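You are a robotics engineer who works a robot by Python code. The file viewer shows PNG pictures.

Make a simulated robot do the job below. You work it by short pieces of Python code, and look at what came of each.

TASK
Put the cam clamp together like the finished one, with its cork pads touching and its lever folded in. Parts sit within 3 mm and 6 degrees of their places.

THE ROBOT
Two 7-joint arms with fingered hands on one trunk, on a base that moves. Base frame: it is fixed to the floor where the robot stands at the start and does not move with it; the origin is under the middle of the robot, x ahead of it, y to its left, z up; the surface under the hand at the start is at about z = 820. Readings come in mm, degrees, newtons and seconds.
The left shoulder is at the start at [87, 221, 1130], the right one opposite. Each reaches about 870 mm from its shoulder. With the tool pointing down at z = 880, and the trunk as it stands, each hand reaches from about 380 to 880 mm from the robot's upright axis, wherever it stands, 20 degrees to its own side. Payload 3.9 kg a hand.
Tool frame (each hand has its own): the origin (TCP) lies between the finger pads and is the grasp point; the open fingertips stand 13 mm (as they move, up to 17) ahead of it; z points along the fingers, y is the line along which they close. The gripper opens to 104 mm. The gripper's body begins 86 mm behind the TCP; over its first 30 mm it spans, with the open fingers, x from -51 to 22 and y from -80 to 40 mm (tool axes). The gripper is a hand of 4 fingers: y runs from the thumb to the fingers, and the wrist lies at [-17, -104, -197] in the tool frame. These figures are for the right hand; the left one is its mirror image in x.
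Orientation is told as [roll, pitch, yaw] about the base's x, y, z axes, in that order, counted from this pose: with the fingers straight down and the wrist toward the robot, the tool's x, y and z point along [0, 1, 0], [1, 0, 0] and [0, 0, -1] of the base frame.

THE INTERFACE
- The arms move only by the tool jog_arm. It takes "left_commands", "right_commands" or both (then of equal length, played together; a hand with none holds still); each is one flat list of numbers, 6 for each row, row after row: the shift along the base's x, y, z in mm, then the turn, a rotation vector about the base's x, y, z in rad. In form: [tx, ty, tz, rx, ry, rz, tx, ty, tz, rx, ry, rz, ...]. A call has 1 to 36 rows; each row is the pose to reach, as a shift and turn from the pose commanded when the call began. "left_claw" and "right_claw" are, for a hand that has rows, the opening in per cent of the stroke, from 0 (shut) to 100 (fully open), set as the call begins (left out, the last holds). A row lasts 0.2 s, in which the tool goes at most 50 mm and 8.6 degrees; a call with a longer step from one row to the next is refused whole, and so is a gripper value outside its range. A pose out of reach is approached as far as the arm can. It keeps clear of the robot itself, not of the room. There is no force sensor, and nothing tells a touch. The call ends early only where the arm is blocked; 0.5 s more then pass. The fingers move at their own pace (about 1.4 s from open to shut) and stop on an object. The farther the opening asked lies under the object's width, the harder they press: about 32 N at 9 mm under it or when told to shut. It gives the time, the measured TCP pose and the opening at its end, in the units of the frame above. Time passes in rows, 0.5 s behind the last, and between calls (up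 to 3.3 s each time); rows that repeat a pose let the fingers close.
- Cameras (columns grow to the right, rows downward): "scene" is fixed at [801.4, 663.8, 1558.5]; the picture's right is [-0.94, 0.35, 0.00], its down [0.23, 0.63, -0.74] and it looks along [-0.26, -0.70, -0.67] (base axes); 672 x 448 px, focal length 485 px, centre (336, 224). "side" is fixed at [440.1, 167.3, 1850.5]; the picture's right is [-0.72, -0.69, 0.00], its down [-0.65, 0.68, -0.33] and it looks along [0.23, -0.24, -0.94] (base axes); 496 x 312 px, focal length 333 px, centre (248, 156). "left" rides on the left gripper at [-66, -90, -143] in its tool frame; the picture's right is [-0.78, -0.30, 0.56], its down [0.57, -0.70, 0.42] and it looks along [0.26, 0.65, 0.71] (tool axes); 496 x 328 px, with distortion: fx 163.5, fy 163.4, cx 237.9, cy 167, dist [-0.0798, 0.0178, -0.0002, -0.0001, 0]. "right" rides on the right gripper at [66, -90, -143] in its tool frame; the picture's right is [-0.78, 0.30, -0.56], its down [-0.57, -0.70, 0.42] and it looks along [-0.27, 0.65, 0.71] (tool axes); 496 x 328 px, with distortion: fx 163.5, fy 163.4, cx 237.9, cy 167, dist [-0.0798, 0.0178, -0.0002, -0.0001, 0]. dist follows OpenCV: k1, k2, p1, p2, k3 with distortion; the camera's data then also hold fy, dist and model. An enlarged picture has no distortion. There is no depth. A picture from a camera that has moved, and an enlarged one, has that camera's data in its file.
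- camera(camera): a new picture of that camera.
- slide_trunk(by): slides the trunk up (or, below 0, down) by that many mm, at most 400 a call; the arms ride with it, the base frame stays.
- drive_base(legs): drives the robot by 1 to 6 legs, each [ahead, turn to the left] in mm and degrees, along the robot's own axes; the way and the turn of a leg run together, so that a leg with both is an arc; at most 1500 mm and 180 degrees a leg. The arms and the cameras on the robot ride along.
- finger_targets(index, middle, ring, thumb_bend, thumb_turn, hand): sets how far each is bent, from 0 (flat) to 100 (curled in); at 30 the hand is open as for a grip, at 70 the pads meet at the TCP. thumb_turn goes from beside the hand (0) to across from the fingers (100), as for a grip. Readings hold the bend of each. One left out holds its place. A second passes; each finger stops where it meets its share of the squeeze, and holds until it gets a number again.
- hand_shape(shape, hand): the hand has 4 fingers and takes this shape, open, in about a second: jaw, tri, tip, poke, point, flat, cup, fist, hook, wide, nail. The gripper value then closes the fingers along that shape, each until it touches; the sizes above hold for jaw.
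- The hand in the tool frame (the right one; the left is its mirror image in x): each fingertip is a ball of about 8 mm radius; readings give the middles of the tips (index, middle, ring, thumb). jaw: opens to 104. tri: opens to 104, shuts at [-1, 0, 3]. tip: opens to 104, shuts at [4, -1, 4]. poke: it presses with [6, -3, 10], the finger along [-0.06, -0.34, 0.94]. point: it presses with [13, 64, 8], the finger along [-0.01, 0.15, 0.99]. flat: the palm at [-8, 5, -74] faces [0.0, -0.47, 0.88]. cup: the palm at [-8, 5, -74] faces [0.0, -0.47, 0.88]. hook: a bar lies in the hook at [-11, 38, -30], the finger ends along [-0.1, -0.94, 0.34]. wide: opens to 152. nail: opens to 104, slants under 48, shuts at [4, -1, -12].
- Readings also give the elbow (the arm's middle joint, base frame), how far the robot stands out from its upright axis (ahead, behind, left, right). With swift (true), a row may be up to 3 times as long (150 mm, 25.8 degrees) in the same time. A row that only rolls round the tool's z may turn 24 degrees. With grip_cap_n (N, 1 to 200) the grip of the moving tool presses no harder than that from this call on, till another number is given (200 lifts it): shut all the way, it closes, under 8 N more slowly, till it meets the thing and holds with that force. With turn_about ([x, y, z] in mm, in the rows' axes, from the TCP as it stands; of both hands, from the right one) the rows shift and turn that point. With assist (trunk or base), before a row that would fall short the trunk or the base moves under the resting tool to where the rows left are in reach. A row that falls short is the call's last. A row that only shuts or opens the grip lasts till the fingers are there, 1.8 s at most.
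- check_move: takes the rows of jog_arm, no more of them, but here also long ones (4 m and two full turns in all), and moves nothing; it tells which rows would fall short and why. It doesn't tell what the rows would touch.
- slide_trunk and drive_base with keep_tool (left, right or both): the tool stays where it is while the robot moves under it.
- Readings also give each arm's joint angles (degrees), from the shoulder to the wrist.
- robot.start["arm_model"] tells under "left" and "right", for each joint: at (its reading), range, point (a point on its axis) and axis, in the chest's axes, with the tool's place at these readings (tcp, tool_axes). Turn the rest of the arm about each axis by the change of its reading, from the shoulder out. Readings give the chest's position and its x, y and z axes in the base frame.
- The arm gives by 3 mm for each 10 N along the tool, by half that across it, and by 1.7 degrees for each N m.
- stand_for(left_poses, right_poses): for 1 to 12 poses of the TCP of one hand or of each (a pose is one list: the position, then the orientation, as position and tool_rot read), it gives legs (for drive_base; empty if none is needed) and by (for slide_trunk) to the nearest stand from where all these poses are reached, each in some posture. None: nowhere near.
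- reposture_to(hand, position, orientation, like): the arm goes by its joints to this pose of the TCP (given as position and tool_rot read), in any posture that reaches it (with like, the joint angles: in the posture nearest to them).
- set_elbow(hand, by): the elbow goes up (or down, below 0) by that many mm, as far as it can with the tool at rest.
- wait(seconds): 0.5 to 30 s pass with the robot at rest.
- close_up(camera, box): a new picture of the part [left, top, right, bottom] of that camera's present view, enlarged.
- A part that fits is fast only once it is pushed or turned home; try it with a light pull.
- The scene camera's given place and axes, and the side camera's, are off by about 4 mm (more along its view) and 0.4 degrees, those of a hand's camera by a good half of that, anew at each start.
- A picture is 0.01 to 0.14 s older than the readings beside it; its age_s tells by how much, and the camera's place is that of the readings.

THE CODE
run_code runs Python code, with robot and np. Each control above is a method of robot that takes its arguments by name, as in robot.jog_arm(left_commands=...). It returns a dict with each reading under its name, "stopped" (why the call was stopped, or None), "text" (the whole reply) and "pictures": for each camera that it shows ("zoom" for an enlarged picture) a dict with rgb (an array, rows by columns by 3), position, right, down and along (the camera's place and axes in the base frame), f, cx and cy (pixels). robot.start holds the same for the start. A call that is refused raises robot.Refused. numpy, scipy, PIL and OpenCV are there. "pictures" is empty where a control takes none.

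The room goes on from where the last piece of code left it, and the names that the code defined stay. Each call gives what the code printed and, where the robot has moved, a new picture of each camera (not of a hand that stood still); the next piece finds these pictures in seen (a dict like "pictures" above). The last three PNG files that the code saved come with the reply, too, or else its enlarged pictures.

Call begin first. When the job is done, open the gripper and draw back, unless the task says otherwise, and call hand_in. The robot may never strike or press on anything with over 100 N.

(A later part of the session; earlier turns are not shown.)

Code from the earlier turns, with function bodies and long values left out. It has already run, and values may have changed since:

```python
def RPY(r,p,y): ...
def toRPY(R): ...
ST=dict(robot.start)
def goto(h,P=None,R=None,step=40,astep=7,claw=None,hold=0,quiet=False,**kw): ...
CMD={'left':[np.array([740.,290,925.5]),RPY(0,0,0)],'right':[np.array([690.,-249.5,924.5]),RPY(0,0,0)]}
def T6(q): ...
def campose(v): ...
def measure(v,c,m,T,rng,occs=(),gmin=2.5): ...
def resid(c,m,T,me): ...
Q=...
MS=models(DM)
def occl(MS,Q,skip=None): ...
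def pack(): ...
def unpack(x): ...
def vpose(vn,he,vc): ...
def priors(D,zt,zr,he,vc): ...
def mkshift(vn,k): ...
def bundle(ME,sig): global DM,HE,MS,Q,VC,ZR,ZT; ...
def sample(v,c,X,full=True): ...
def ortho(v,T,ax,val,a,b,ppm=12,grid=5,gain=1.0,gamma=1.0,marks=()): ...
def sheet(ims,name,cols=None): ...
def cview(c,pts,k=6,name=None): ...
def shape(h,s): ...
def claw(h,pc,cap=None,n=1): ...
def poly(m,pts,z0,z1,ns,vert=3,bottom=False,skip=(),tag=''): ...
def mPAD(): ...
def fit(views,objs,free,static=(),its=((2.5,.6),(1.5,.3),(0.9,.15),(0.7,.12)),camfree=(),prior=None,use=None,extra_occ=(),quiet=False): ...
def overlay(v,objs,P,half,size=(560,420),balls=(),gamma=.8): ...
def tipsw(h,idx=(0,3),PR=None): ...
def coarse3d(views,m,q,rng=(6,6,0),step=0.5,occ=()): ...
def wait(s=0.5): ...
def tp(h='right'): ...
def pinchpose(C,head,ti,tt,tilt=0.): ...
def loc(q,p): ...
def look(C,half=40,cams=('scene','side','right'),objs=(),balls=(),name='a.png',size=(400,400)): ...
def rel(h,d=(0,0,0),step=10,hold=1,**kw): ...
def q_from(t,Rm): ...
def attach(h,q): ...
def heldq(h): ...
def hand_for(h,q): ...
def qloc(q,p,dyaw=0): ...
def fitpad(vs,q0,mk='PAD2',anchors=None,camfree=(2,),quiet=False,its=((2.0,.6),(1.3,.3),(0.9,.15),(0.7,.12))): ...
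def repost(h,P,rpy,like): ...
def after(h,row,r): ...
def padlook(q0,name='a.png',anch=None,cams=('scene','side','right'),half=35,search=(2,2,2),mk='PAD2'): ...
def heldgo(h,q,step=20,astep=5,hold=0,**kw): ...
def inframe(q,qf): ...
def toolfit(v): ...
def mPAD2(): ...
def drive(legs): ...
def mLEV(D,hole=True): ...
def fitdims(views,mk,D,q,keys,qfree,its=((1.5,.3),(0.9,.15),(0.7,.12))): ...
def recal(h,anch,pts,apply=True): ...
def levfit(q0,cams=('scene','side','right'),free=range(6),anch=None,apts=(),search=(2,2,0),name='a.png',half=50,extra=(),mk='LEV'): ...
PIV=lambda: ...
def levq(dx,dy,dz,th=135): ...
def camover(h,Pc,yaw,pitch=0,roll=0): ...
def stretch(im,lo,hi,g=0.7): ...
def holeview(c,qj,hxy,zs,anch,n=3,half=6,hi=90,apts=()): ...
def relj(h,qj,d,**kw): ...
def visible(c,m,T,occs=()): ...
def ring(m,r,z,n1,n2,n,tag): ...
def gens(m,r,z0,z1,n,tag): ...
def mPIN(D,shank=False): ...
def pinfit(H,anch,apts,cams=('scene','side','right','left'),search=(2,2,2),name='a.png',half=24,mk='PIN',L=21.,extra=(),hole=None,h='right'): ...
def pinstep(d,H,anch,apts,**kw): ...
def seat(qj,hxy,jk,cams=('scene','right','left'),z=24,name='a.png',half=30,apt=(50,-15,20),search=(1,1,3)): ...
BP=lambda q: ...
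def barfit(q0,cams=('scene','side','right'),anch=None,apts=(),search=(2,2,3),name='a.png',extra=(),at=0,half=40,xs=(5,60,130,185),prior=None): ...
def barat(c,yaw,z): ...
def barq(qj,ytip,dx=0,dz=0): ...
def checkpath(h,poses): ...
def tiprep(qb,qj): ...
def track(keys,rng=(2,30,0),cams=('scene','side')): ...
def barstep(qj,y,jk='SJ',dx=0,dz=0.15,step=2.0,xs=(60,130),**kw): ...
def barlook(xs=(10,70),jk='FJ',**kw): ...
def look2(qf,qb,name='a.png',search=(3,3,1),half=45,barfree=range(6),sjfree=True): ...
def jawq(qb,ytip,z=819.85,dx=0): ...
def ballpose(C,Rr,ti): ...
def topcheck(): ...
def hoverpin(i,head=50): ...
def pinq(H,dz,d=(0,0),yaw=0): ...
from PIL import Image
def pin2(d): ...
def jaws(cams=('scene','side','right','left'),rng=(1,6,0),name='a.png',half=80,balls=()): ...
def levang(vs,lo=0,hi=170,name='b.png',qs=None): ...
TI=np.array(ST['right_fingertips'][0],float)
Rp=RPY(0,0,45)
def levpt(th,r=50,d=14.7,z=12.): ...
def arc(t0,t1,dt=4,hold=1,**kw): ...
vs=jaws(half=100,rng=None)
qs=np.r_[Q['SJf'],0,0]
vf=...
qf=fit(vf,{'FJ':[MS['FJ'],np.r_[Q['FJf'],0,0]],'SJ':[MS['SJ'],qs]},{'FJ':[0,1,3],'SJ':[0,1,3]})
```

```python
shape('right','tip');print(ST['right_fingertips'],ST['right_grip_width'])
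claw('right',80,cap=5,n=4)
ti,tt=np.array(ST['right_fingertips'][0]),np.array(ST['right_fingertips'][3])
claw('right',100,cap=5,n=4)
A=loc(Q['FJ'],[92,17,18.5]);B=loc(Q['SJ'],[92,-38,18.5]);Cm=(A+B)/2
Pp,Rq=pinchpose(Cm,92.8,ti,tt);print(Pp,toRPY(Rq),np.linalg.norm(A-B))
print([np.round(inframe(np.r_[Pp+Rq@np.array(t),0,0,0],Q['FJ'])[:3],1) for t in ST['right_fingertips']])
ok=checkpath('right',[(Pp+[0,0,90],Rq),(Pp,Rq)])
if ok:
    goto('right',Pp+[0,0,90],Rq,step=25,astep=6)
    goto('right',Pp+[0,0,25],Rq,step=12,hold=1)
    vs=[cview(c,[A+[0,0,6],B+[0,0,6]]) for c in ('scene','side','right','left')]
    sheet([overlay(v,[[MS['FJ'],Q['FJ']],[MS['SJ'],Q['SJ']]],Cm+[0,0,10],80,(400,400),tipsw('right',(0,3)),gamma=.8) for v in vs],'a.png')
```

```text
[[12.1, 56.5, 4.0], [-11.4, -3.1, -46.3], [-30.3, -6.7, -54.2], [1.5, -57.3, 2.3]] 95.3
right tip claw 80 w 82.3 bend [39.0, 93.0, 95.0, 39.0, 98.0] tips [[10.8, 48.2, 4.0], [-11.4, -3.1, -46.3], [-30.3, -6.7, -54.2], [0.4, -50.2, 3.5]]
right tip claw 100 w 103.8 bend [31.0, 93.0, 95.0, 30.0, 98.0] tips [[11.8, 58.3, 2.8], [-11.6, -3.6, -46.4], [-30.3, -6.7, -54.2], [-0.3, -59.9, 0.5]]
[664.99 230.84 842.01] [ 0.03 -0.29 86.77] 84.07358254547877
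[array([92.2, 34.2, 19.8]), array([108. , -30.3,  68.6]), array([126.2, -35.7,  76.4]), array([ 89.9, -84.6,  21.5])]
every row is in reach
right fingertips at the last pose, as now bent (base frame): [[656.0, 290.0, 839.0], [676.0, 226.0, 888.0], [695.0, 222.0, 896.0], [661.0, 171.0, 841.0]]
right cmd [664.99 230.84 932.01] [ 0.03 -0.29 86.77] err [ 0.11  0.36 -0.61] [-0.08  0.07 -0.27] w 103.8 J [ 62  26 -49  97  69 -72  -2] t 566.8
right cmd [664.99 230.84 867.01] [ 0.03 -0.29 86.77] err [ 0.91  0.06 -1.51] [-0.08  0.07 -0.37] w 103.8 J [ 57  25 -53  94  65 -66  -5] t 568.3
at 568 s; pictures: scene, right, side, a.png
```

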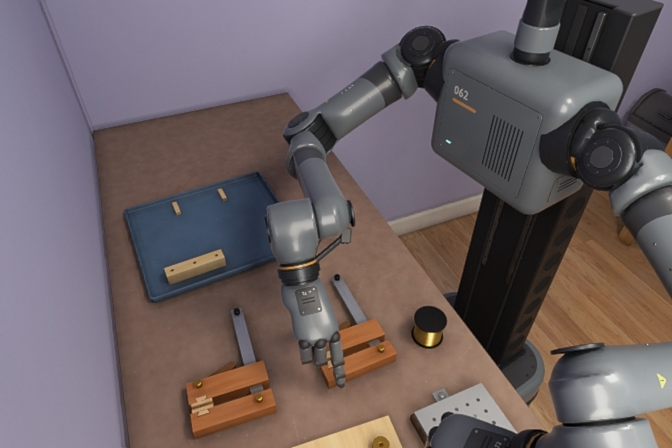

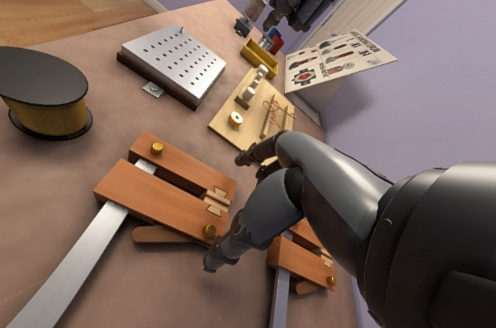

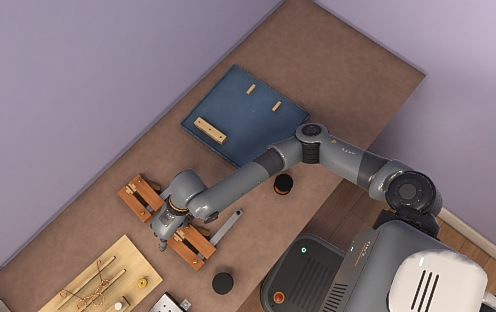

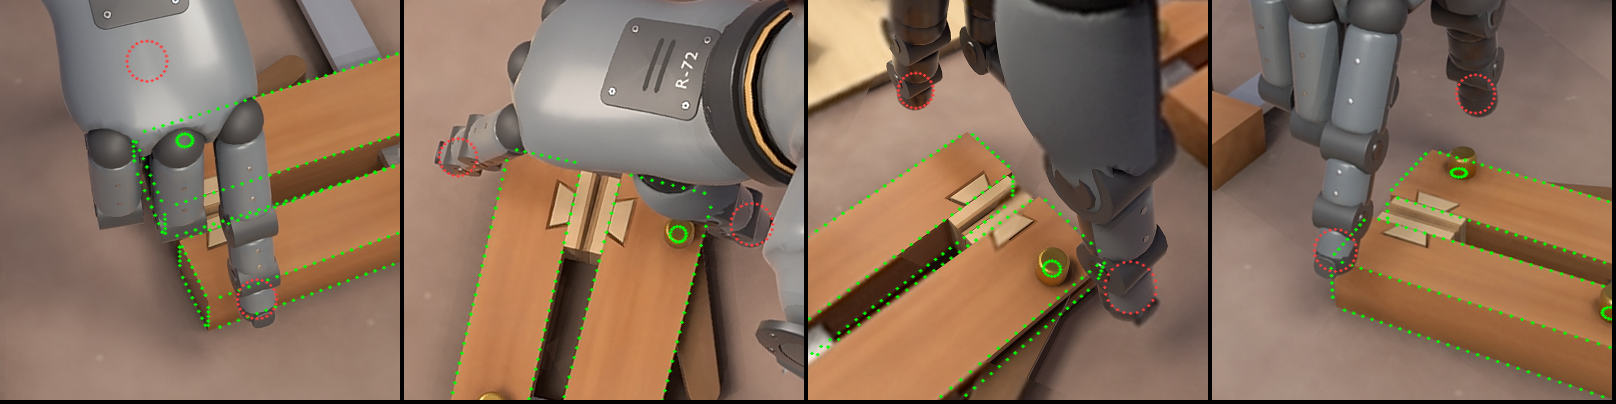

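```python
Pp2=Pp+[2,0.1,-0.5]
goto('right',Pp2,Rq,step=5,hold=1)
claw('right',86,cap=5,n=3)
claw('right',70,cap=5,n=6)
vs=jaws(half=90,rng=(2,3,0),balls=tipsw('right',(0,3)))
```

```text
right cmd [666.99 230.94 841.51] [ 0.03 -0.29 86.77] err [ 0.51 -1.14 -0.71] [-0.08  0.17 -0.37] w 103.8 J [ 55  24 -54  93  64 -64  -7] t 569.7
right tip claw 86 w 89.7 bend [36.0, 93.0, 95.0, 35.0, 98.0] tips [[12.0, 51.5, 3.7], [-11.6, -3.6, -46.4], [-30.3, -6.7, -54.2], [1.3, -53.8, 3.4]]
right tip claw 70 w 83.5 bend [41.0, 100.0, 100.0, 37.0, 99.0] tips [[11.2, 44.6, 5.1], [-11.0, -2.3, -55.7], [-29.9, -4.6, -63.0], [0.2, -48.6, 3.8]]
scene:FJ 118/145 | scene:SJ 69/145 | side:FJ 77/100 | side:SJ 81/100 | right:FJ 89/118 | right:SJ 55/95 | left:FJ 114/145 | left:SJ 94/113 | 
  FJ [566.26 251.16 819.75   2.27   0.     0.  ] sd [0.04 0.03 0.04]
  SJ [568.02 222.71 819.76   2.42   0.     0.  ] sd [0.04 0.04 0.05]
  cam right [ 1.08 -0.19  1.66 -0.08  0.05  0.03]
  cam left [-0.35 -0.25  1.94 -0.01 -0.04  0.02]
SJ origin in FJ [  0.63 -28.5    0.01   0.14] SJ pad pt [ 86.63 -28.28]
at 579 s; pictures: scene, right, side, a.png
```

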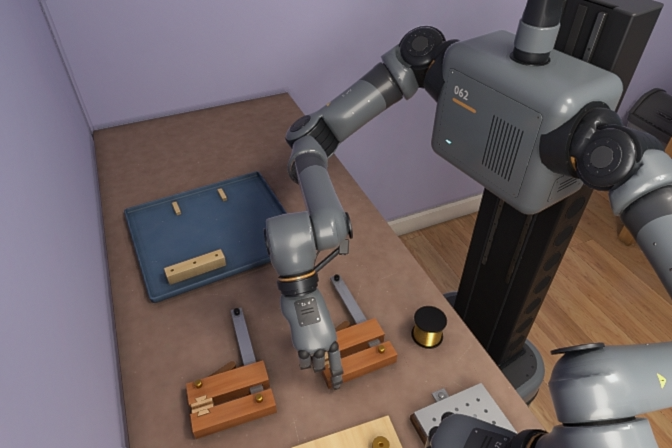

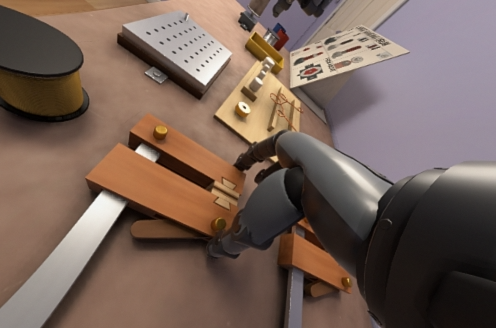

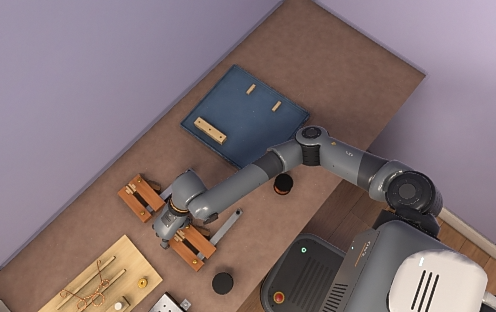

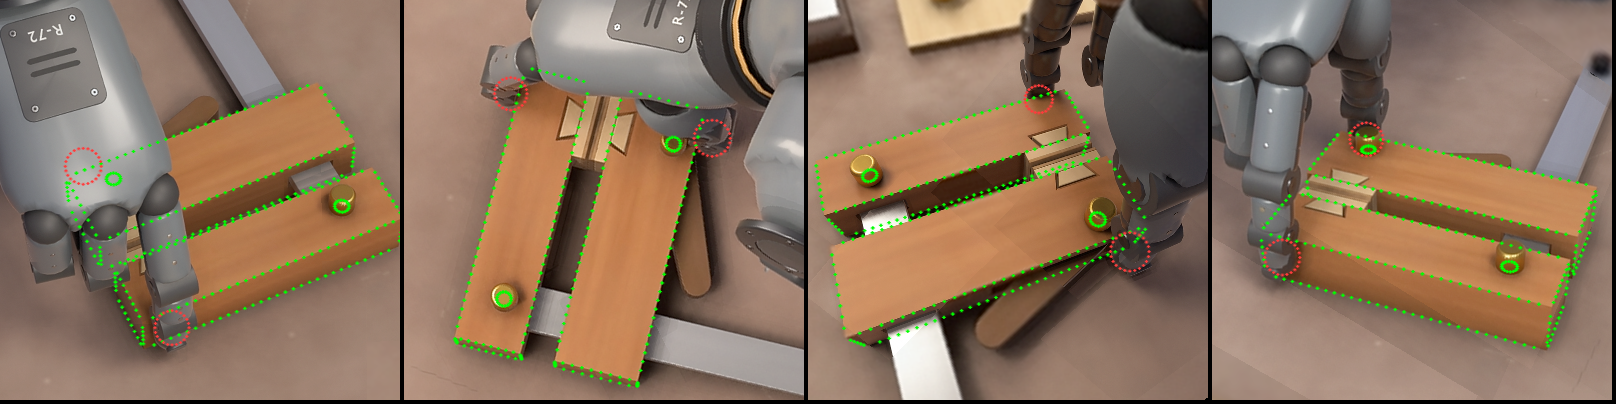

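```python
claw('right',100,cap=5,n=4)
rel('right',[0,0,28],step=5,hold=0)
rel('right',[0,0,60],step=20,hold=0)
goto('right',[660,40,960],RPY(0,0,60),step=25,astep=6,hold=1)
wait(2)
vs=jaws(half=100,rng=(2,2,0))
TH=levang(vs,21,27)
```

```text
right tip claw 100 w 102.2 bend [32.0, 93.0, 95.0, 30.0, 97.0] tips [[12.5, 55.9, 3.6], [-11.4, -2.7, -46.2], [-29.6, -7.5, -53.6], [-0.1, -60.3, 1.4]]
right cmd [666.99 230.94 869.51] [ 0.03 -0.29 86.77] err [ 0.31 -0.04  0.89] [-0.07  0.27  0.03] w 102.2 J [ 57  25 -53  94  66 -66  -6] t 584.8
right cmd [666.99 230.94 929.51] [ 0.03 -0.29 86.77] err [-0.89  0.96  0.89] [0.03 0.27 0.03] w 102.2 J [ 62  26 -49  96  69 -71  -3] t 585.8
right cmd [660.  40. 960.] [ 0.  0. 60.] err [ 0.5 -1.   1.9] [0.19 0.12 0.2 ] w 102.2 J [ 40  55 -33 130  64 -78  21] t 588.0
scene:FJ 135/145 | scene:SJ 116/145 | side:FJ 83/100 | side:SJ 86/100 | right:FJ 81/101 | right:SJ 95/132 | left:FJ 129/145 | left:SJ 91/113 | 
  FJ [566.3  251.08 819.75   2.36   0.     0.  ] sd [0.03 0.03 0.03]
  SJ [568.15 222.66 819.76   2.46   0.     0.  ] sd [0.04 0.04 0.04]
  cam right [ 0.   -0.33  0.79  0.06  0.04  0.05]
  cam left [-0.34 -0.39  1.65 -0.05 -0.06 -0.  ]
SJ origin in FJ [  0.68 -28.48   0.01   0.1 ] SJ pad pt [ 86.68 -28.32]
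[(141, np.float64(24.0)), (104, np.float64(27.0)), (89, np.float64(21.0))]
scene:LEV 25/26 | scene:SJ 115/145 | side:LEV 32/41 | side:SJ 86/100 | right:LEV 56/58 | right:SJ 93/122 | left:LEV 13/18 | left:SJ 97/145 | 
  LEV [654.68 198.41 826.63 206.25   0.     0.  ] sd [0.08 0.11 0.07 0.13]
lever in SJ [ 85.41 -27.94   6.87] theta 23.78252230475414
at 590 s; pictures: scene, right, side, a.png, b.png
```

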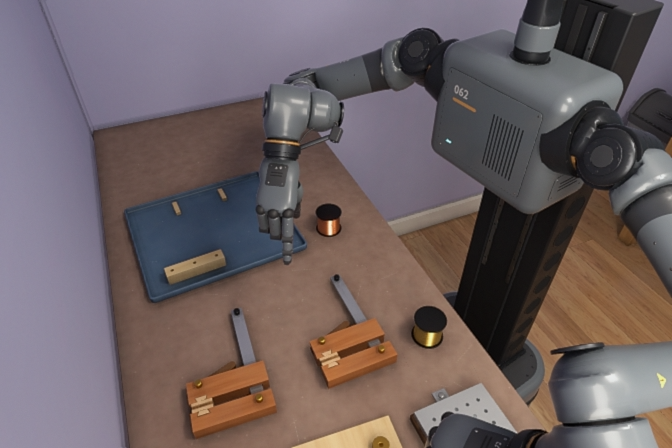

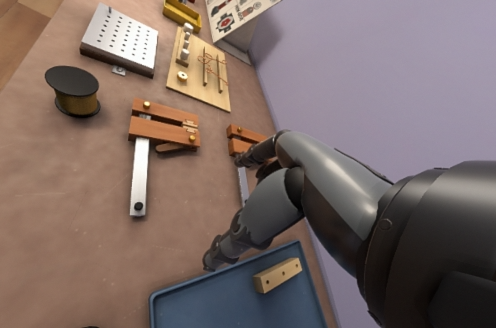

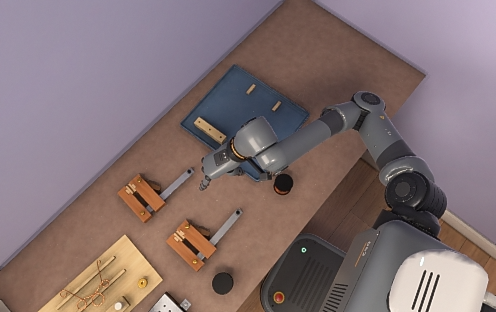

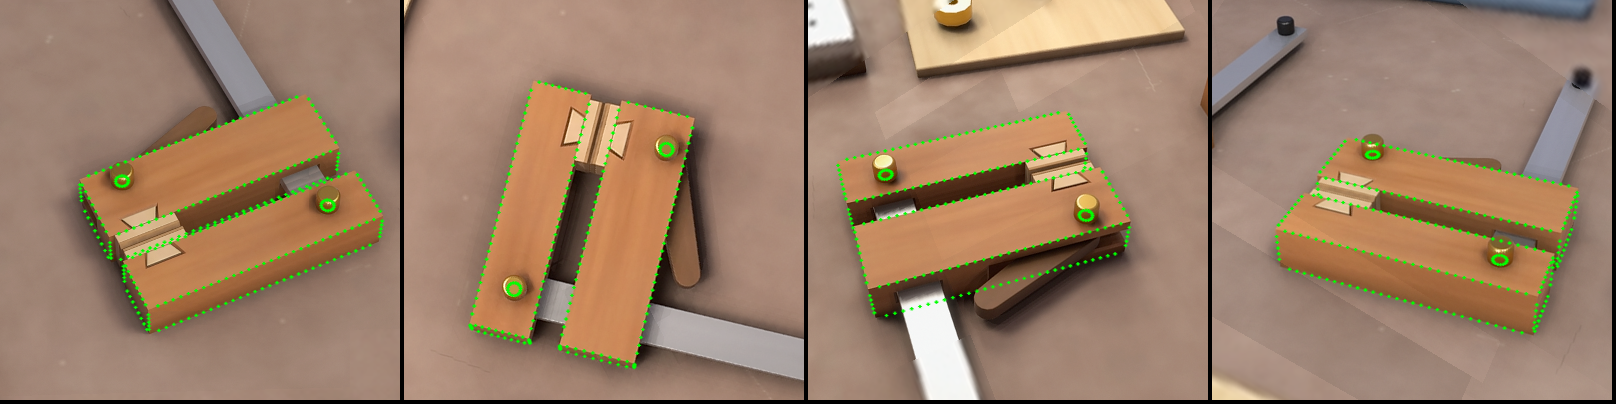

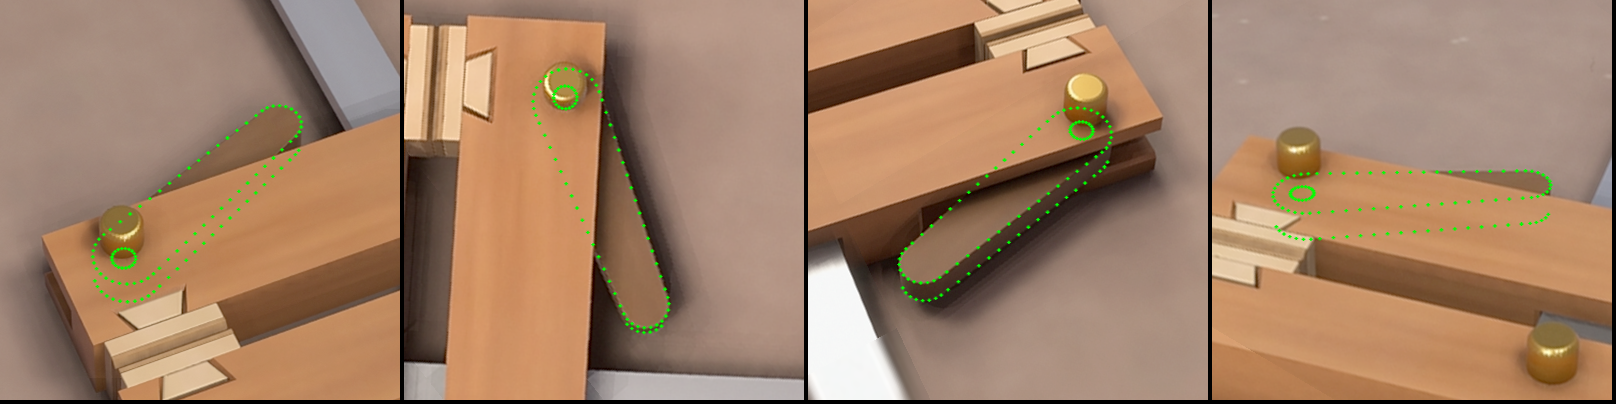

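```python
def audit(qfj,qsj,cams,name,th=23.8):
    pts=[loc(qfj,[0,0,24]),loc(qfj,[90,0,24]),loc(qsj,[0,-25,24]),loc(qsj,[90,-25,24]),loc(qfj,[0,-110,12]),loc(qfj,[0,-186,12])]
    vs=[cview(c,pts) for c in cams];cf=[i for i,c in enumerate(cams) if c in CMD]
    qb=qloc(qfj,[0,0,9.1],-90)
    best=None
    for dy in (-1.2,-.6,0,.6,1.2):
        q0=qb.copy();q0[3]+=dy;n=0
        for v in vs:
            me=measure(v,campose(v),MS['BAR'],T6(q0),1.5,[(T6(qfj),b) for b in MS['FJ'].boxes]+[(T6(qsj),b) for b in MS['SJ'].boxes]+[(T6(q0),b) for b in MS['BAR'].boxes],gmin=1.5)
            n+=int((np.abs(resid(campose(v),MS['BAR'],T6(q0),me))<.9).sum())
        if best is None or n>best[0]: best=(n,q0)
    qb=best[1]
    o={'FJ':[MS['FJ'],qfj],'SJ':[MS['SJ'],qsj],'BAR':[MS['BAR'],qb],
       'p1':[MS['HEAD'],qloc(qfj,[0,0,24.3],0)],'p2':[MS['HEAD'],qloc(qsj,[86,-28,24.3],0)],'p3':[MS['HEAD'],qloc(qb,[186.2,0,5.8],0)],
       'LEV':[MS['LEV'],qloc(qsj,[86,-28,7.2],180+th)]}
    fr={'FJ':[0,1,3],'SJ':[0,1,3],'BAR':range(6),'p1':[0,1,2],'p2':[0,1,2],'p3':[0,1,2],'LEV':[0,1,2,3]}
    q=fit(vs,o,fr,camfree=cf,quiet=True)
    out={k:inframe(q[k],q['FJ']) for k in q}
    for k in out: print('  ',k,np.round(out[k],2))
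    sheet([overlay(v,[[o[k][0],q[k]] for k in o],loc(qfj,[40,-85,15]),135,(520,520),gamma=.8) for v in vs],name)
    return q,out,vs
print('mine');qa,oa,va=audit(Q['FJ'],Q['SJ'],('scene','side','right'),'a.png')
print('sample');qb_,ob,vb=audit(qf['FJ'],qf['SJ'],('scene','side'),'b.png')
for k in oa: print(k,np.round(oa[k]-ob[k],2),round(float(np.linalg.norm(oa[k][:3]-ob[k][:3])),2))
```

```text
mine
   FJ [0. 0. 0. 0. 0. 0.]
   SJ [  0.69 -28.46   0.01   0.06   0.     0.  ]
   BAR [  0.17   0.38   9.02 -89.34   1.     0.43]
   p1 [ 0.08 -0.26 24.41 -0.    0.    0.  ]
   p2 [ 86.62 -56.18  24.38   0.1    0.     0.  ]
   p3 [   2.64 -186.94   13.96  -89.4     0.      0.  ]
   LEV [  86.06  -56.42    7.06 -156.19    0.      0.  ]
sample
   FJ [0. 0. 0. 0. 0. 0.]
   SJ [ -0.04 -29.33   0.     0.01   0.     0.  ]
   BAR [  0.02  -0.98   9.   -89.95   1.68   0.28]
   p1 [ 0.06 -0.07 24.3  -0.01  0.    0.  ]
   p2 [ 86.11 -57.12  24.25   0.01   0.     0.  ]
   p3 [  -0.   -186.25   15.29  -90.01    0.      0.  ]
   LEV [  85.93  -57.29    7.34 -156.18    0.      0.  ]
FJ [0. 0. 0. 0. 0. 0.] 0.0
SJ [0.73 0.87 0.01 0.04 0.   0.  ] 1.13
BAR [ 0.15  1.36  0.02  0.62 -0.68  0.15] 1.37
p1 [ 0.03 -0.19  0.11  0.01  0.    0.  ] 0.22
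p2 [0.5  0.94 0.14 0.09 0.   0.  ] 1.08
p3 [ 2.64 -0.69 -1.33  0.61  0.    0.  ] 3.03
LEV [ 0.13  0.88 -0.28 -0.01  0.    0.  ] 0.93
at 590 s; pictures: a.png, b.png
```

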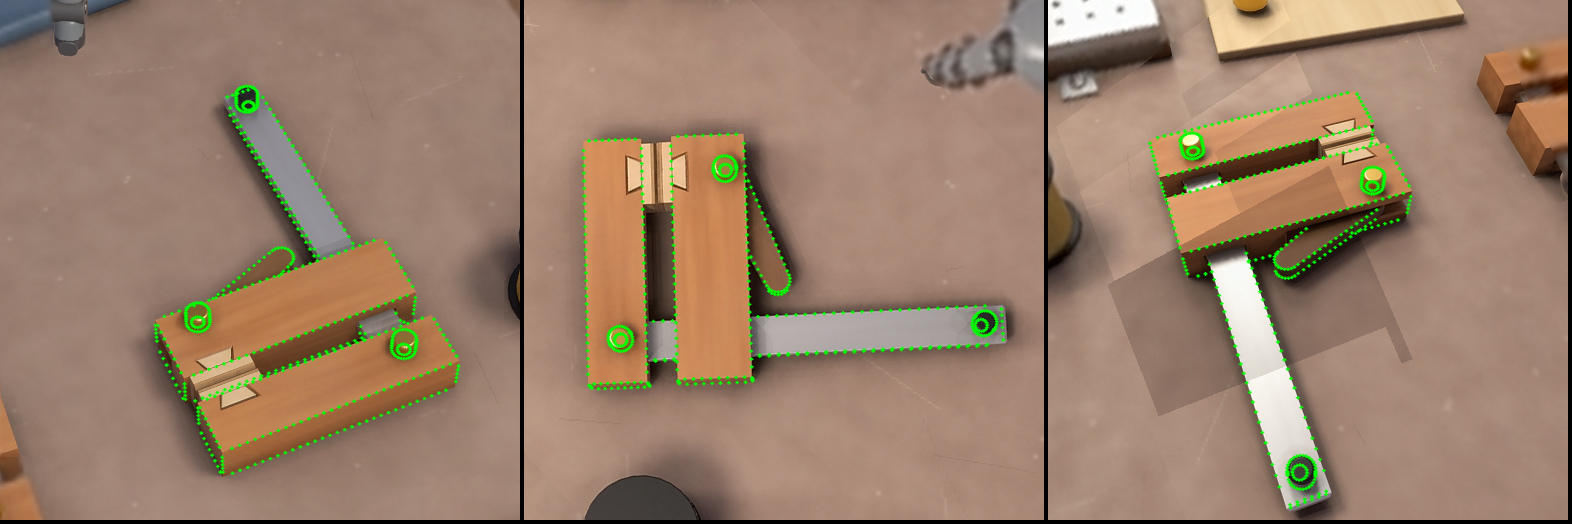

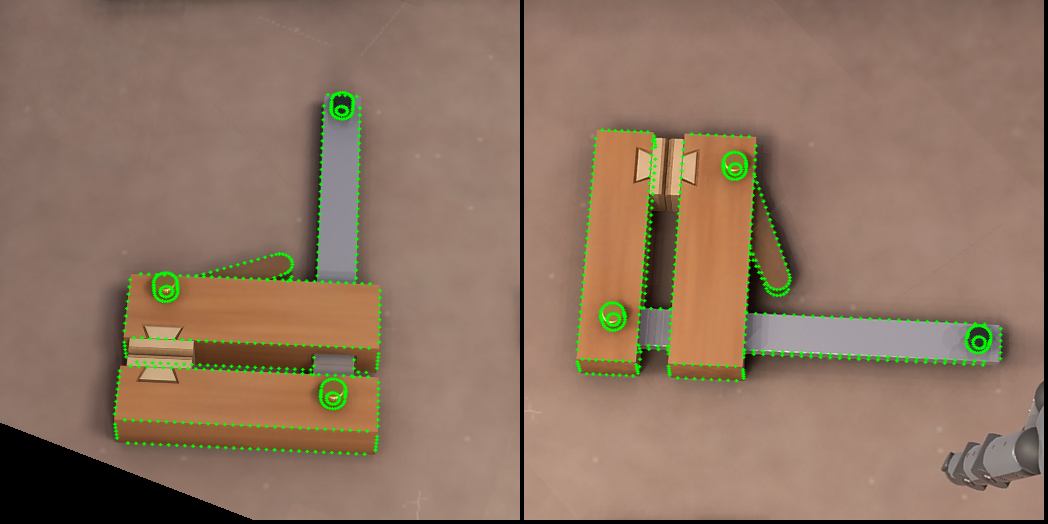

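```python
for k in ('FJ','SJ','BAR'): Q[k]=qa[k]
shape('right','poke');wait(1.0);print(ST['right_fingertips'],ST['right_bend'])
TI=np.array(ST['right_fingertips'][0],float);Rp=RPY(0,0,45)
QB0=Q['BAR'].copy()
def barpt(d,dz=0): c=loc(QB0,[155,d,3]);c[2]=832.2+dz;return c
ok=checkpath('right',[(ballpose(barpt(26,60),Rp,TI),Rp),(ballpose(barpt(26),Rp,TI),Rp),(ballpose(barpt(15),Rp,TI),Rp)])
if ok:
    goto('right',ballpose(barpt(26,60),Rp,TI),Rp,step=25,astep=6)
    goto('right',ballpose(barpt(26,15),Rp,TI),Rp,step=12)
    goto('right',ballpose(barpt(26),Rp,TI),Rp,step=4)
    goto('right',ballpose(barpt(18.5),Rp,TI),Rp,step=1.5,hold=1)
    qa,oa,va=audit(Q['FJ'],Q['SJ'],('scene','side','left'),'a.png')
    vs=[cview(c,[barpt(10),loc(QB0,[186,0,10])]) for c in ('scene','side','right','left')]
    sheet([overlay(v,[[MS['BAR'],QB0]],barpt(10),45,(400,400),tipsw('right',(0,)),gamma=.8) for v in vs],'b.png')
```

```text
[[5.3, -11.2, -2.9], [-11.6, -4.1, -45.6], [-29.6, -7.3, -53.5], [17.2, -1.7, -34.9]] [74.0, 93.0, 95.0, 100.0, 85.0]
every row is in reach
right fingertips at the last pose, as now bent (base frame): [[589.0, 99.0, 831.0], [606.0, 91.0, 875.0], [617.0, 76.0, 883.0], [588.0, 113.0, 864.0]]
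right cmd [612.21 102.2  889.3 ] [ 0.  0. 45.] err [-0.51  0.3   0.5 ] [-0.14  0.14  0.2 ] w 0.0 J [ 39  43 -52 131  34 -82  47] t 594.1
right cmd [612.21 102.2  844.3 ] [ 0.  0. 45.] err [ 0.99  1.   -0.4 ] [-0.07  0.21 -0.3 ] w 0.0 J [ 36  43 -56 128  28 -76  48] t 595.4
right cmd [612.21 102.2  829.3 ] [ 0.  0. 45.] err [-1.21  0.8   1.1 ] [-0.07  0.21 -0.3 ] w 0.0 J [ 35  43 -58 127  26 -75  48] t 596.7
right cmd [604.72 101.81 829.3 ] [ 0.  0. 45.] err [-0.22  0.09 -0.4 ] [-0.07  0.21 -0.3 ] w 0.0 J [ 34  43 -58 128  25 -75  48] t 598.4
   FJ [0. 0. 0. 0. 0. 0.]
   SJ [  0.64 -28.48   0.01   0.08   0.     0.  ]
   BAR [  0.26   0.79   8.67 -89.35   2.17   0.2 ]
   p1 [ 0.06 -0.26 24.48 -0.01  0.    0.  ]
   p2 [ 86.54 -56.19  24.45   0.04   0.     0.  ]
   p3 [   2.9  -188.63   13.89  -89.41    0.      0.  ]
   LEV [  86.35  -56.84    6.87 -156.75    0.      0.  ]
at 598 s; pictures: scene, right, side, a.png, b.png
```

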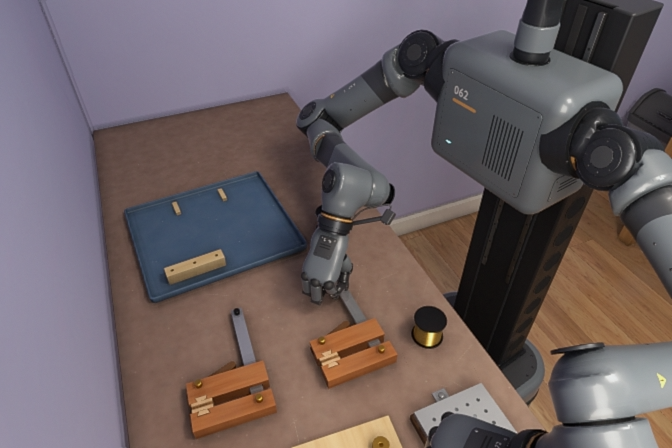

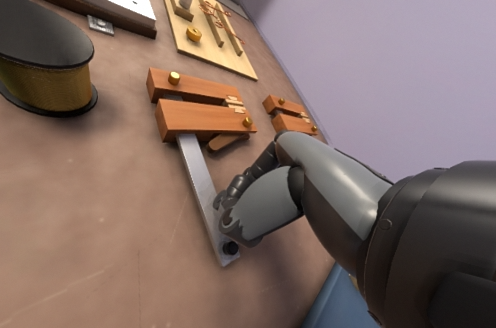

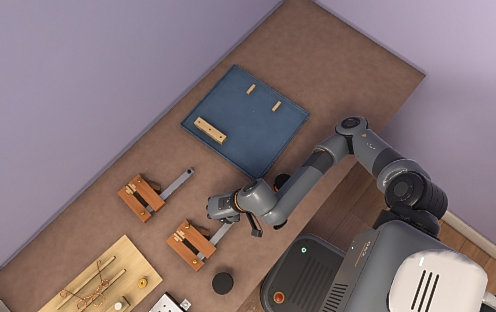

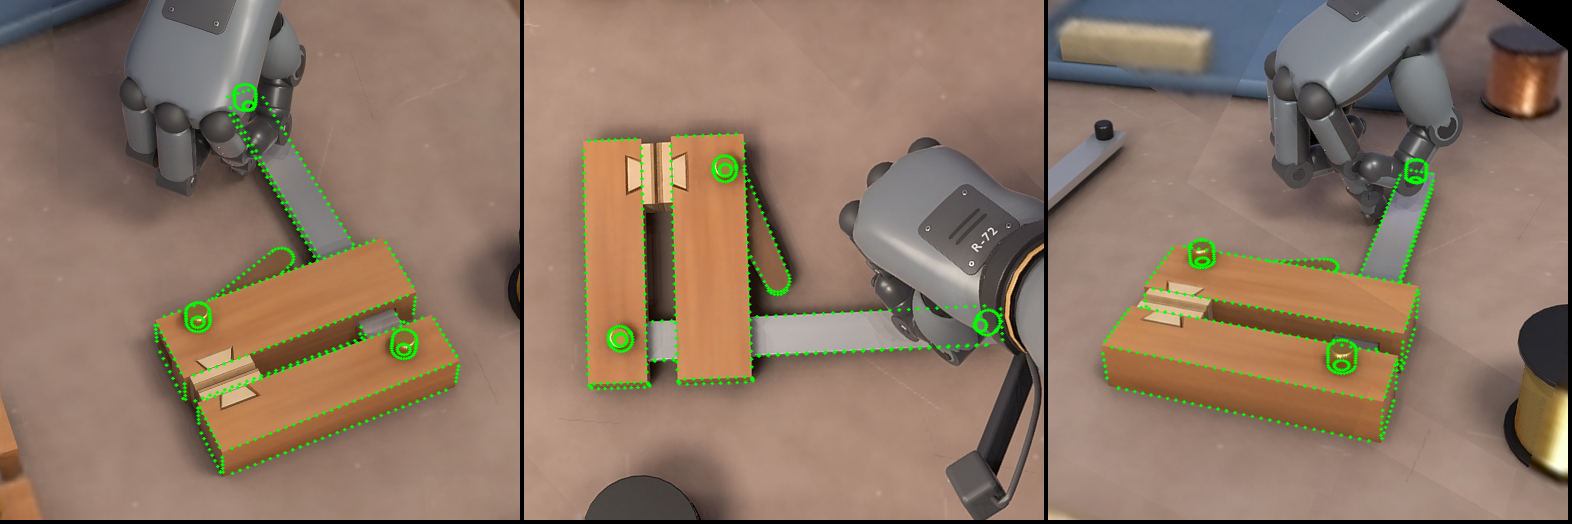

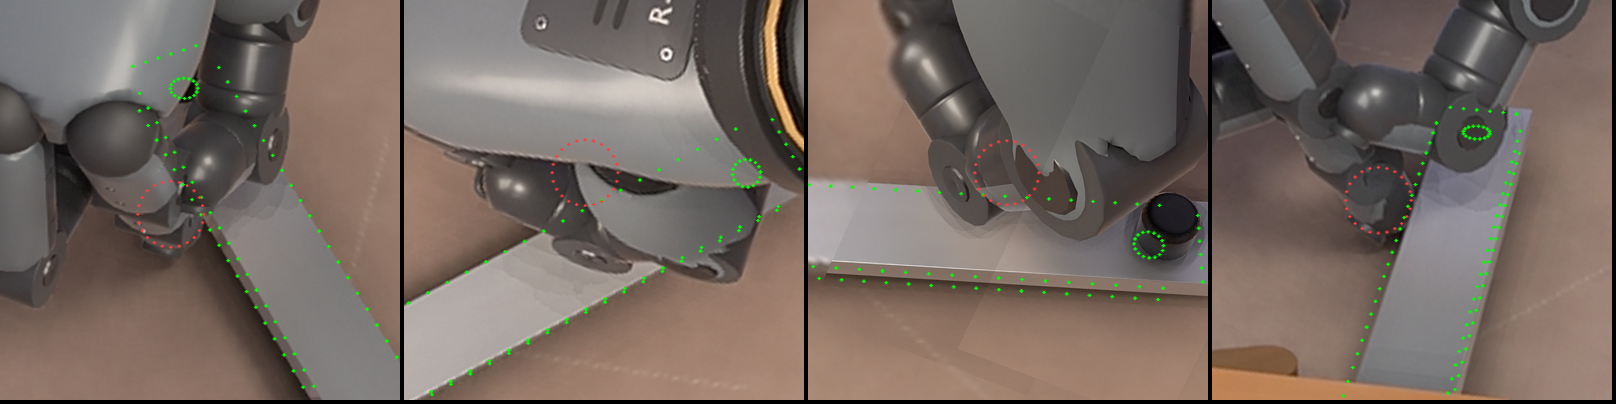

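```python
goto('right',ballpose(barpt(16.2),Rp,TI),Rp,step=0.8,hold=1)
qa,oa,va=audit(Q['FJ'],Q['SJ'],('scene','side','left'),'a.png');print(qa['FJ'],qa['BAR'],QB0)
```

```text
right cmd [602.43 101.69 829.3 ] [ 0.  0. 45.] err [1.77 0.71 0.1 ] [-0.07  0.21 -0.3 ] w 0.0 J [ 34  43 -58 128  25 -75  48] t 599.7
   FJ [0. 0. 0. 0. 0. 0.]
   SJ [  0.18 -28.53   0.01   0.09   0.     0.  ]
   BAR [  0.33   0.95   8.82 -90.01   1.91   0.31]
   p1 [ 0.07 -0.19 24.51  0.01  0.    0.  ]
   p2 [ 86.11 -56.14  24.54   0.07   0.     0.  ]
   p3 [   2.12 -187.14   13.85  -89.39    0.      0.  ]
   LEV [  85.89  -56.88    6.81 -156.73    0.      0.  ]
[566.78 251.15 819.75   2.35   0.     0.  ] [567.07 252.12 828.57 -87.67   1.91   0.31] [566.45 251.47 828.77 -86.97   1.     0.43]
at 600 s; pictures: scene, side, a.png
```

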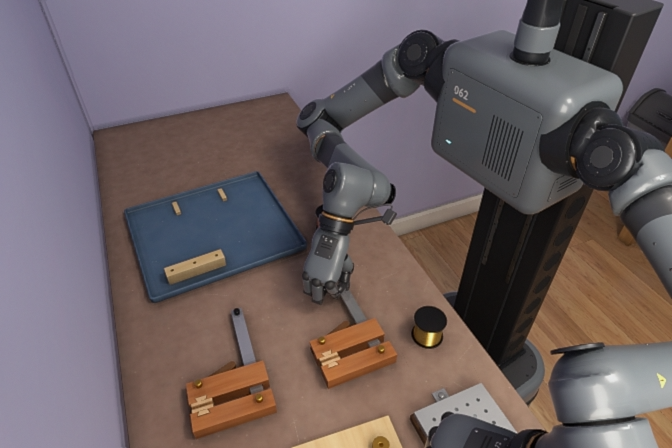

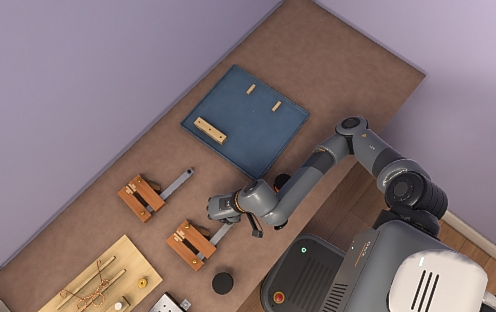

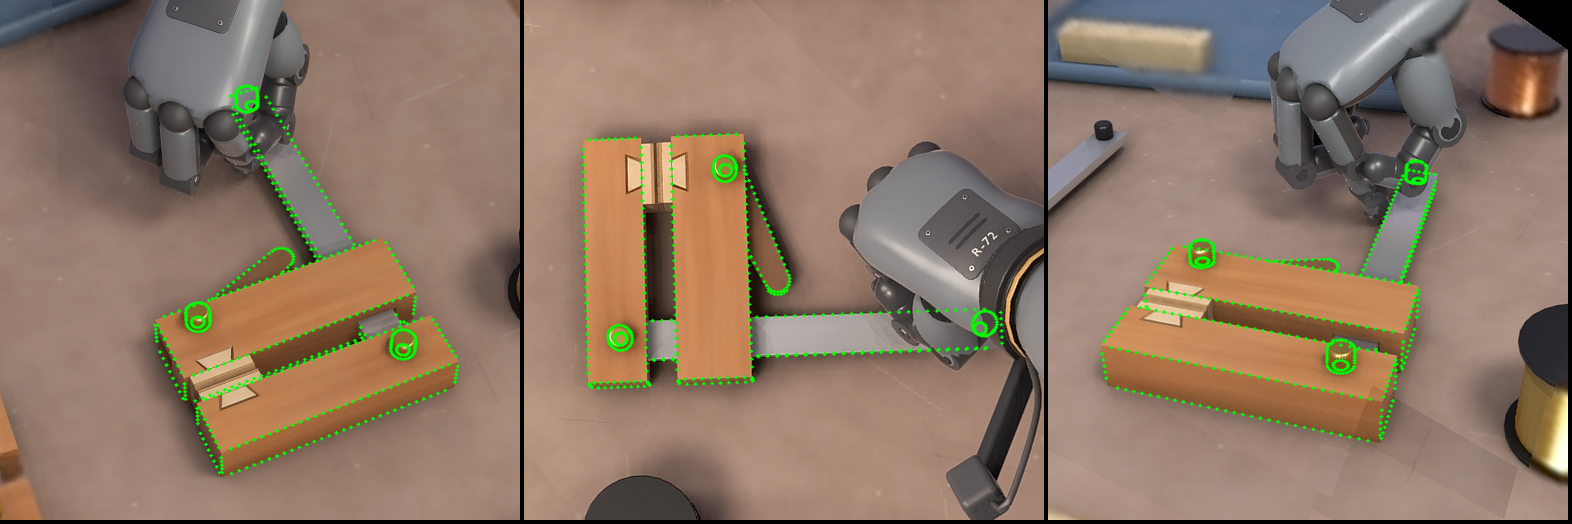

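```python
goto('right',ballpose(barpt(25),Rp,TI),Rp,step=3)
rel('right',[0,0,30],step=8,hold=0)
goto('right',[660,40,960],RPY(0,0,60),step=25,astep=6,hold=1)
wait(1.5)
Q['FJ'],Q['SJ']=qa['FJ'],qa['SJ']
qa,oa,va=audit(Q['FJ'],Q['SJ'],('scene','side','right'),'a.png')
for k in oa: print(k,np.round(oa[k]-ob[k],2),round(float(np.linalg.norm(oa[k][:3]-ob[k][:3])),2))
for k in ('FJ','SJ','BAR'): Q[k]=qa[k]
```

```text
right cmd [611.21 102.15 829.3 ] [ 0.  0. 45.] err [ 0.79 -0.85  1.3 ] [-0.07  0.21 -0.3 ] w 0.0 J [ 35  43 -58 127  26 -75  48] t 600.8
right cmd [611.21 102.15 859.3 ] [ 0.  0. 45.] err [0.49 1.15 0.5 ] [-0.07  0.21 -0.3 ] w 0.0 J [ 37  43 -55 130  30 -78  48] t 602.1
right cmd [660.  40. 960.] [ 0.  0. 60.] err [-0.1 -0.6  1.5] [ 0.22 -0.01 -0.3 ] w 0.0 J [ 42  57 -34 130  65 -75  22] t 604.0
   FJ [0. 0. 0. 0. 0. 0.]
   SJ [  0.2  -28.52   0.01   0.11   0.     0.  ]
   BAR [  0.38  -1.63   9.29 -90.02   0.89   0.58]
   p1 [ 0.07 -0.25 24.45  0.02  0.    0.  ]
   p2 [ 86.13 -56.17  24.4    0.1    0.     0.  ]
   p3 [   0.59 -186.92   13.97  -89.98    0.      0.  ]
   LEV [  85.59  -56.23    6.98 -155.98    0.      0.  ]
FJ [0. 0. 0. 0. 0. 0.] 0.0
SJ [0.24 0.81 0.01 0.09 0.   0.  ] 0.84
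BAR [ 0.36 -0.65  0.29 -0.07 -0.79  0.3 ] 0.79
p1 [ 0.02 -0.18  0.15  0.03  0.    0.  ] 0.23
p2 [0.01 0.95 0.15 0.09 0.   0.  ] 0.96
p3 [ 0.59 -0.68 -1.32  0.03  0.    0.  ] 1.6
LEV [-0.34  1.06 -0.36  0.21  0.    0.  ] 1.17
at 605 s; pictures: scene, right, side, a.png
```

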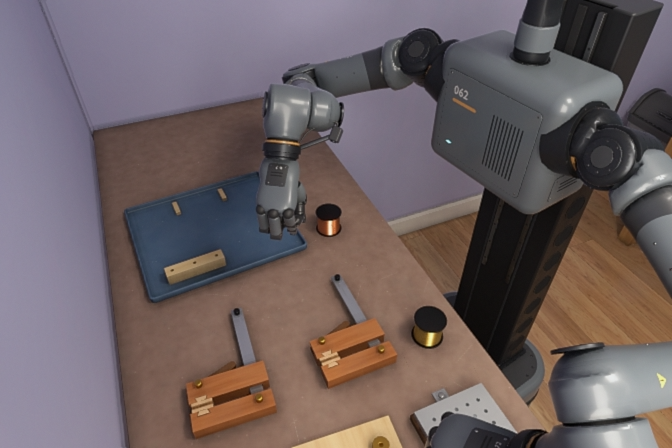

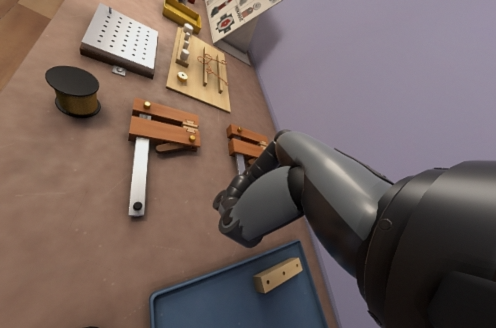

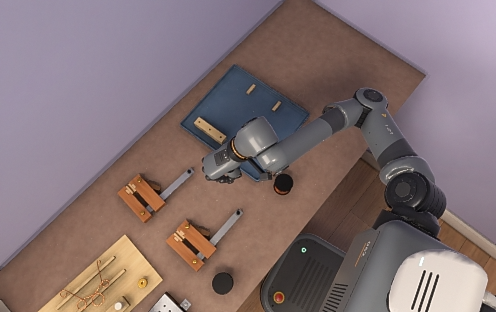

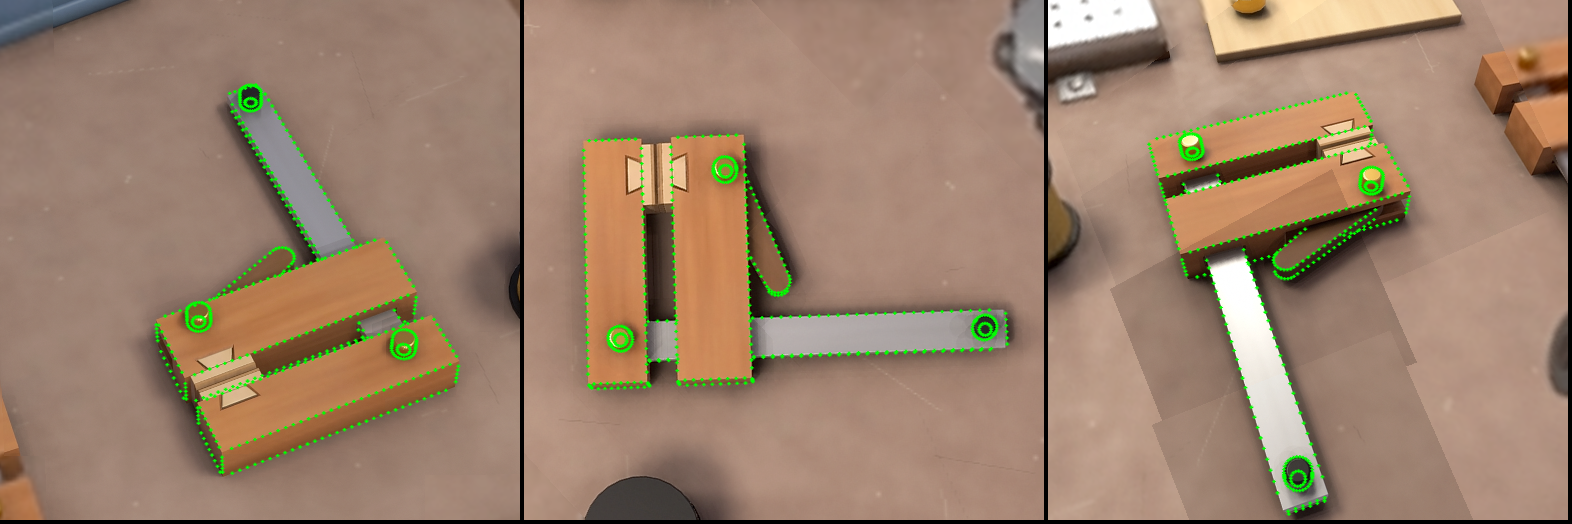

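```python
ims=[]
for qj in (Q['FJ'],qf['FJ']):
    Cc=loc(qj,[86,-14.4,24]);P_,R_=camover('left',Cc+[0,0,240],-25)
    if checkpath('left',[(P_,R_)]):
        goto('left',P_,R_,step=35,hold=2)
        v=cview('left',[Cc,loc(qj,[50,-50,24]),loc(qj,[50,10,24])])
        im=overlay(v,[],Cc,24,(600,600),gamma=.8);ims.append(im)
sheet(ims,'a.png')
```

```text
every row is in reach
left fingertips at the last pose, as now bent (base frame): [[759.0, 255.0, 938.0], [765.0, 273.0, 987.0], [769.0, 292.0, 995.0], [757.0, 256.0, 981.0]]
left cmd [763.   261.36 940.8 ] [  0.   0. -25.] err [ 0.6   1.14 -0.3 ] [-0.13 -0.05 -0.2 ] w 0.0 J [ 50  44 -35  98  60 -73  10] t 608.2
left hand would fall short: row 1 (row 1: the arm is stretched; short by 67.0 mm and 0.0 degrees; no clear posture reaches the last pose from here; it does with the base 200.0 mm ahead and 0.0 to the left; with assist the robot looks for a place from which the rows are in reach)
left fingertips at the last pose, as now bent (base frame): [[974.0, 263.0, 938.0], [980.0, 280.0, 987.0], [984.0, 299.0, 995.0], [972.0, 264.0, 981.0]]
at 608 s; pictures: scene, left, side, a.png
```

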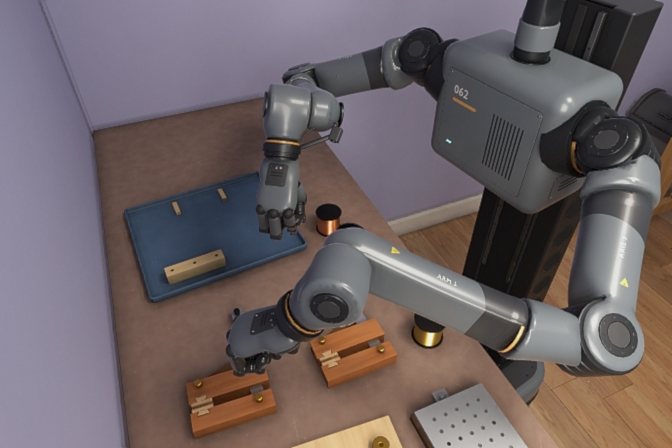

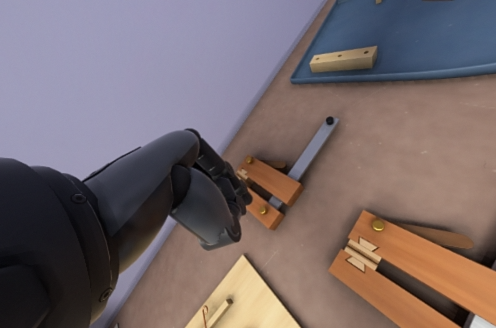

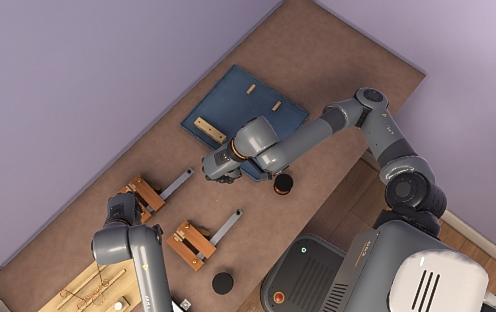

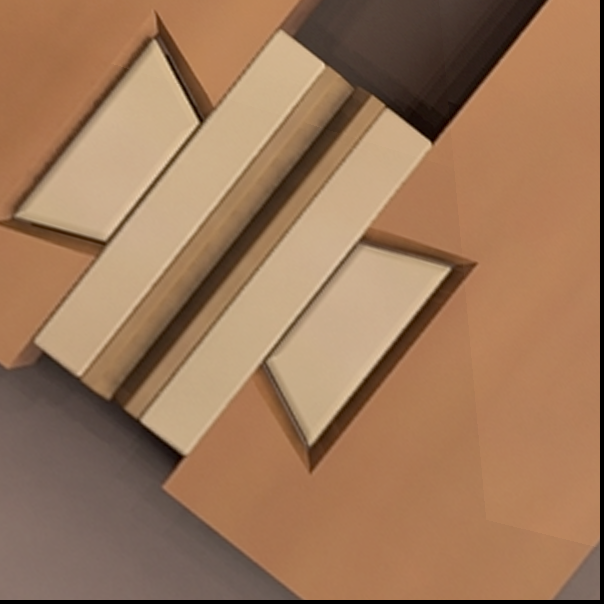

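```python
goto('left',[590,480,990],RPY(0,0,-45),step=35,hold=0)
goto('right',[620,-60,1000],RPY(0,0,45),step=30,hold=0)
shape('left','jaw');shape('right','jaw');claw('left',100);claw('right',100)
wait(3)
qa,oa,va=audit(Q['FJ'],Q['SJ'],('scene','side'),None or 'b.png')
for k in oa: print(k,np.round(oa[k]-ob[k],2),round(float(np.linalg.norm(oa[k][:3]-ob[k][:3])),2))
print(inframe(Q['PA'],np.array([566.02,254.01,819.75,4.45,0,0])))
ims=[]
for nm,(qj,qs_) in (('mine',(qa['FJ'],qa['SJ'])),('sample',(qb_['FJ'],qb_['SJ']))):
    Cc=loc(qj,[86,-14,20]);vs=[cview(c,[Cc,loc(qj,[20,-14,20])]) for c in ('scene','side')]
    ims+=[overlay(v,[],Cc,32,(400,400),gamma=.8) for v in vs]
sheet(ims,'a.png')
r=robot.camera(camera='scene');Image.fromarray(r['pictures']['scene']['rgb']).resize((1344,896)).save('s.png')
```

```text
left cmd [590. 480. 990.] [  0.   0. -45.] err [-0.1 -2.2 -1.4] [ 0.   0.  -0.1] w 0.0 J [ 22  72   2 103 101 -86 -34] t 611.2
right cmd [ 620.  -60. 1000.] [ 0.  0. 45.] err [ 0.5 -1.3  0.4] [ 0.21  0.35 -0.1 ] w 0.0 J [  22   26   -4  144   46 -115   16] t 613.3
left jaw claw 100 w 100.9 bend [31.0, 30.0, 30.0, 28.0, 98.0] tips [[-11.9, 58.8, 3.2], [11.2, 60.4, 4.1], [34.2, 59.0, -0.3], [-0.3, -60.3, 1.4]]
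right jaw claw 100 w 94.5 bend [31.0, 30.0, 30.0, 36.0, 98.0] tips [[11.9, 59.1, 3.1], [-10.8, 60.3, 4.2], [-35.0, 59.9, 1.1], [0.3, -61.3, 0.8]]
   FJ [0. 0. 0. 0. 0. 0.]
   SJ [  0.18 -28.54   0.01   0.11   0.     0.  ]
   BAR [  0.34  -0.71   9.17 -90.01   1.07   0.51]
   p1 [ 0.03 -0.28 24.41 -0.01  0.    0.  ]
   p2 [ 86.1  -56.15  24.45   0.1    0.     0.  ]
   p3 [   0.39 -186.61   14.28  -90.01    0.      0.  ]
   LEV [  85.89  -56.82    6.84 -156.67    0.      0.  ]
FJ [0. 0. 0. 0. 0. 0.] 0.0
SJ [0.23 0.79 0.01 0.1  0.   0.  ] 0.82
BAR [ 0.33  0.27  0.17 -0.05 -0.61  0.23] 0.46
p1 [-0.03 -0.21  0.11  0.01  0.    0.  ] 0.24
p2 [-0.02  0.97  0.2   0.09  0.    0.  ] 0.99
p3 [ 0.39 -0.37 -1.01  0.01  0.    0.  ] 1.15
LEV [-0.04  0.47 -0.5  -0.48  0.    0.  ] 0.69
[87.65 11.59 -0.16 -0.96 -0.78 -0.25]
at 625 s; pictures: scene, right, left, side, b.png, a.png, s.png
```

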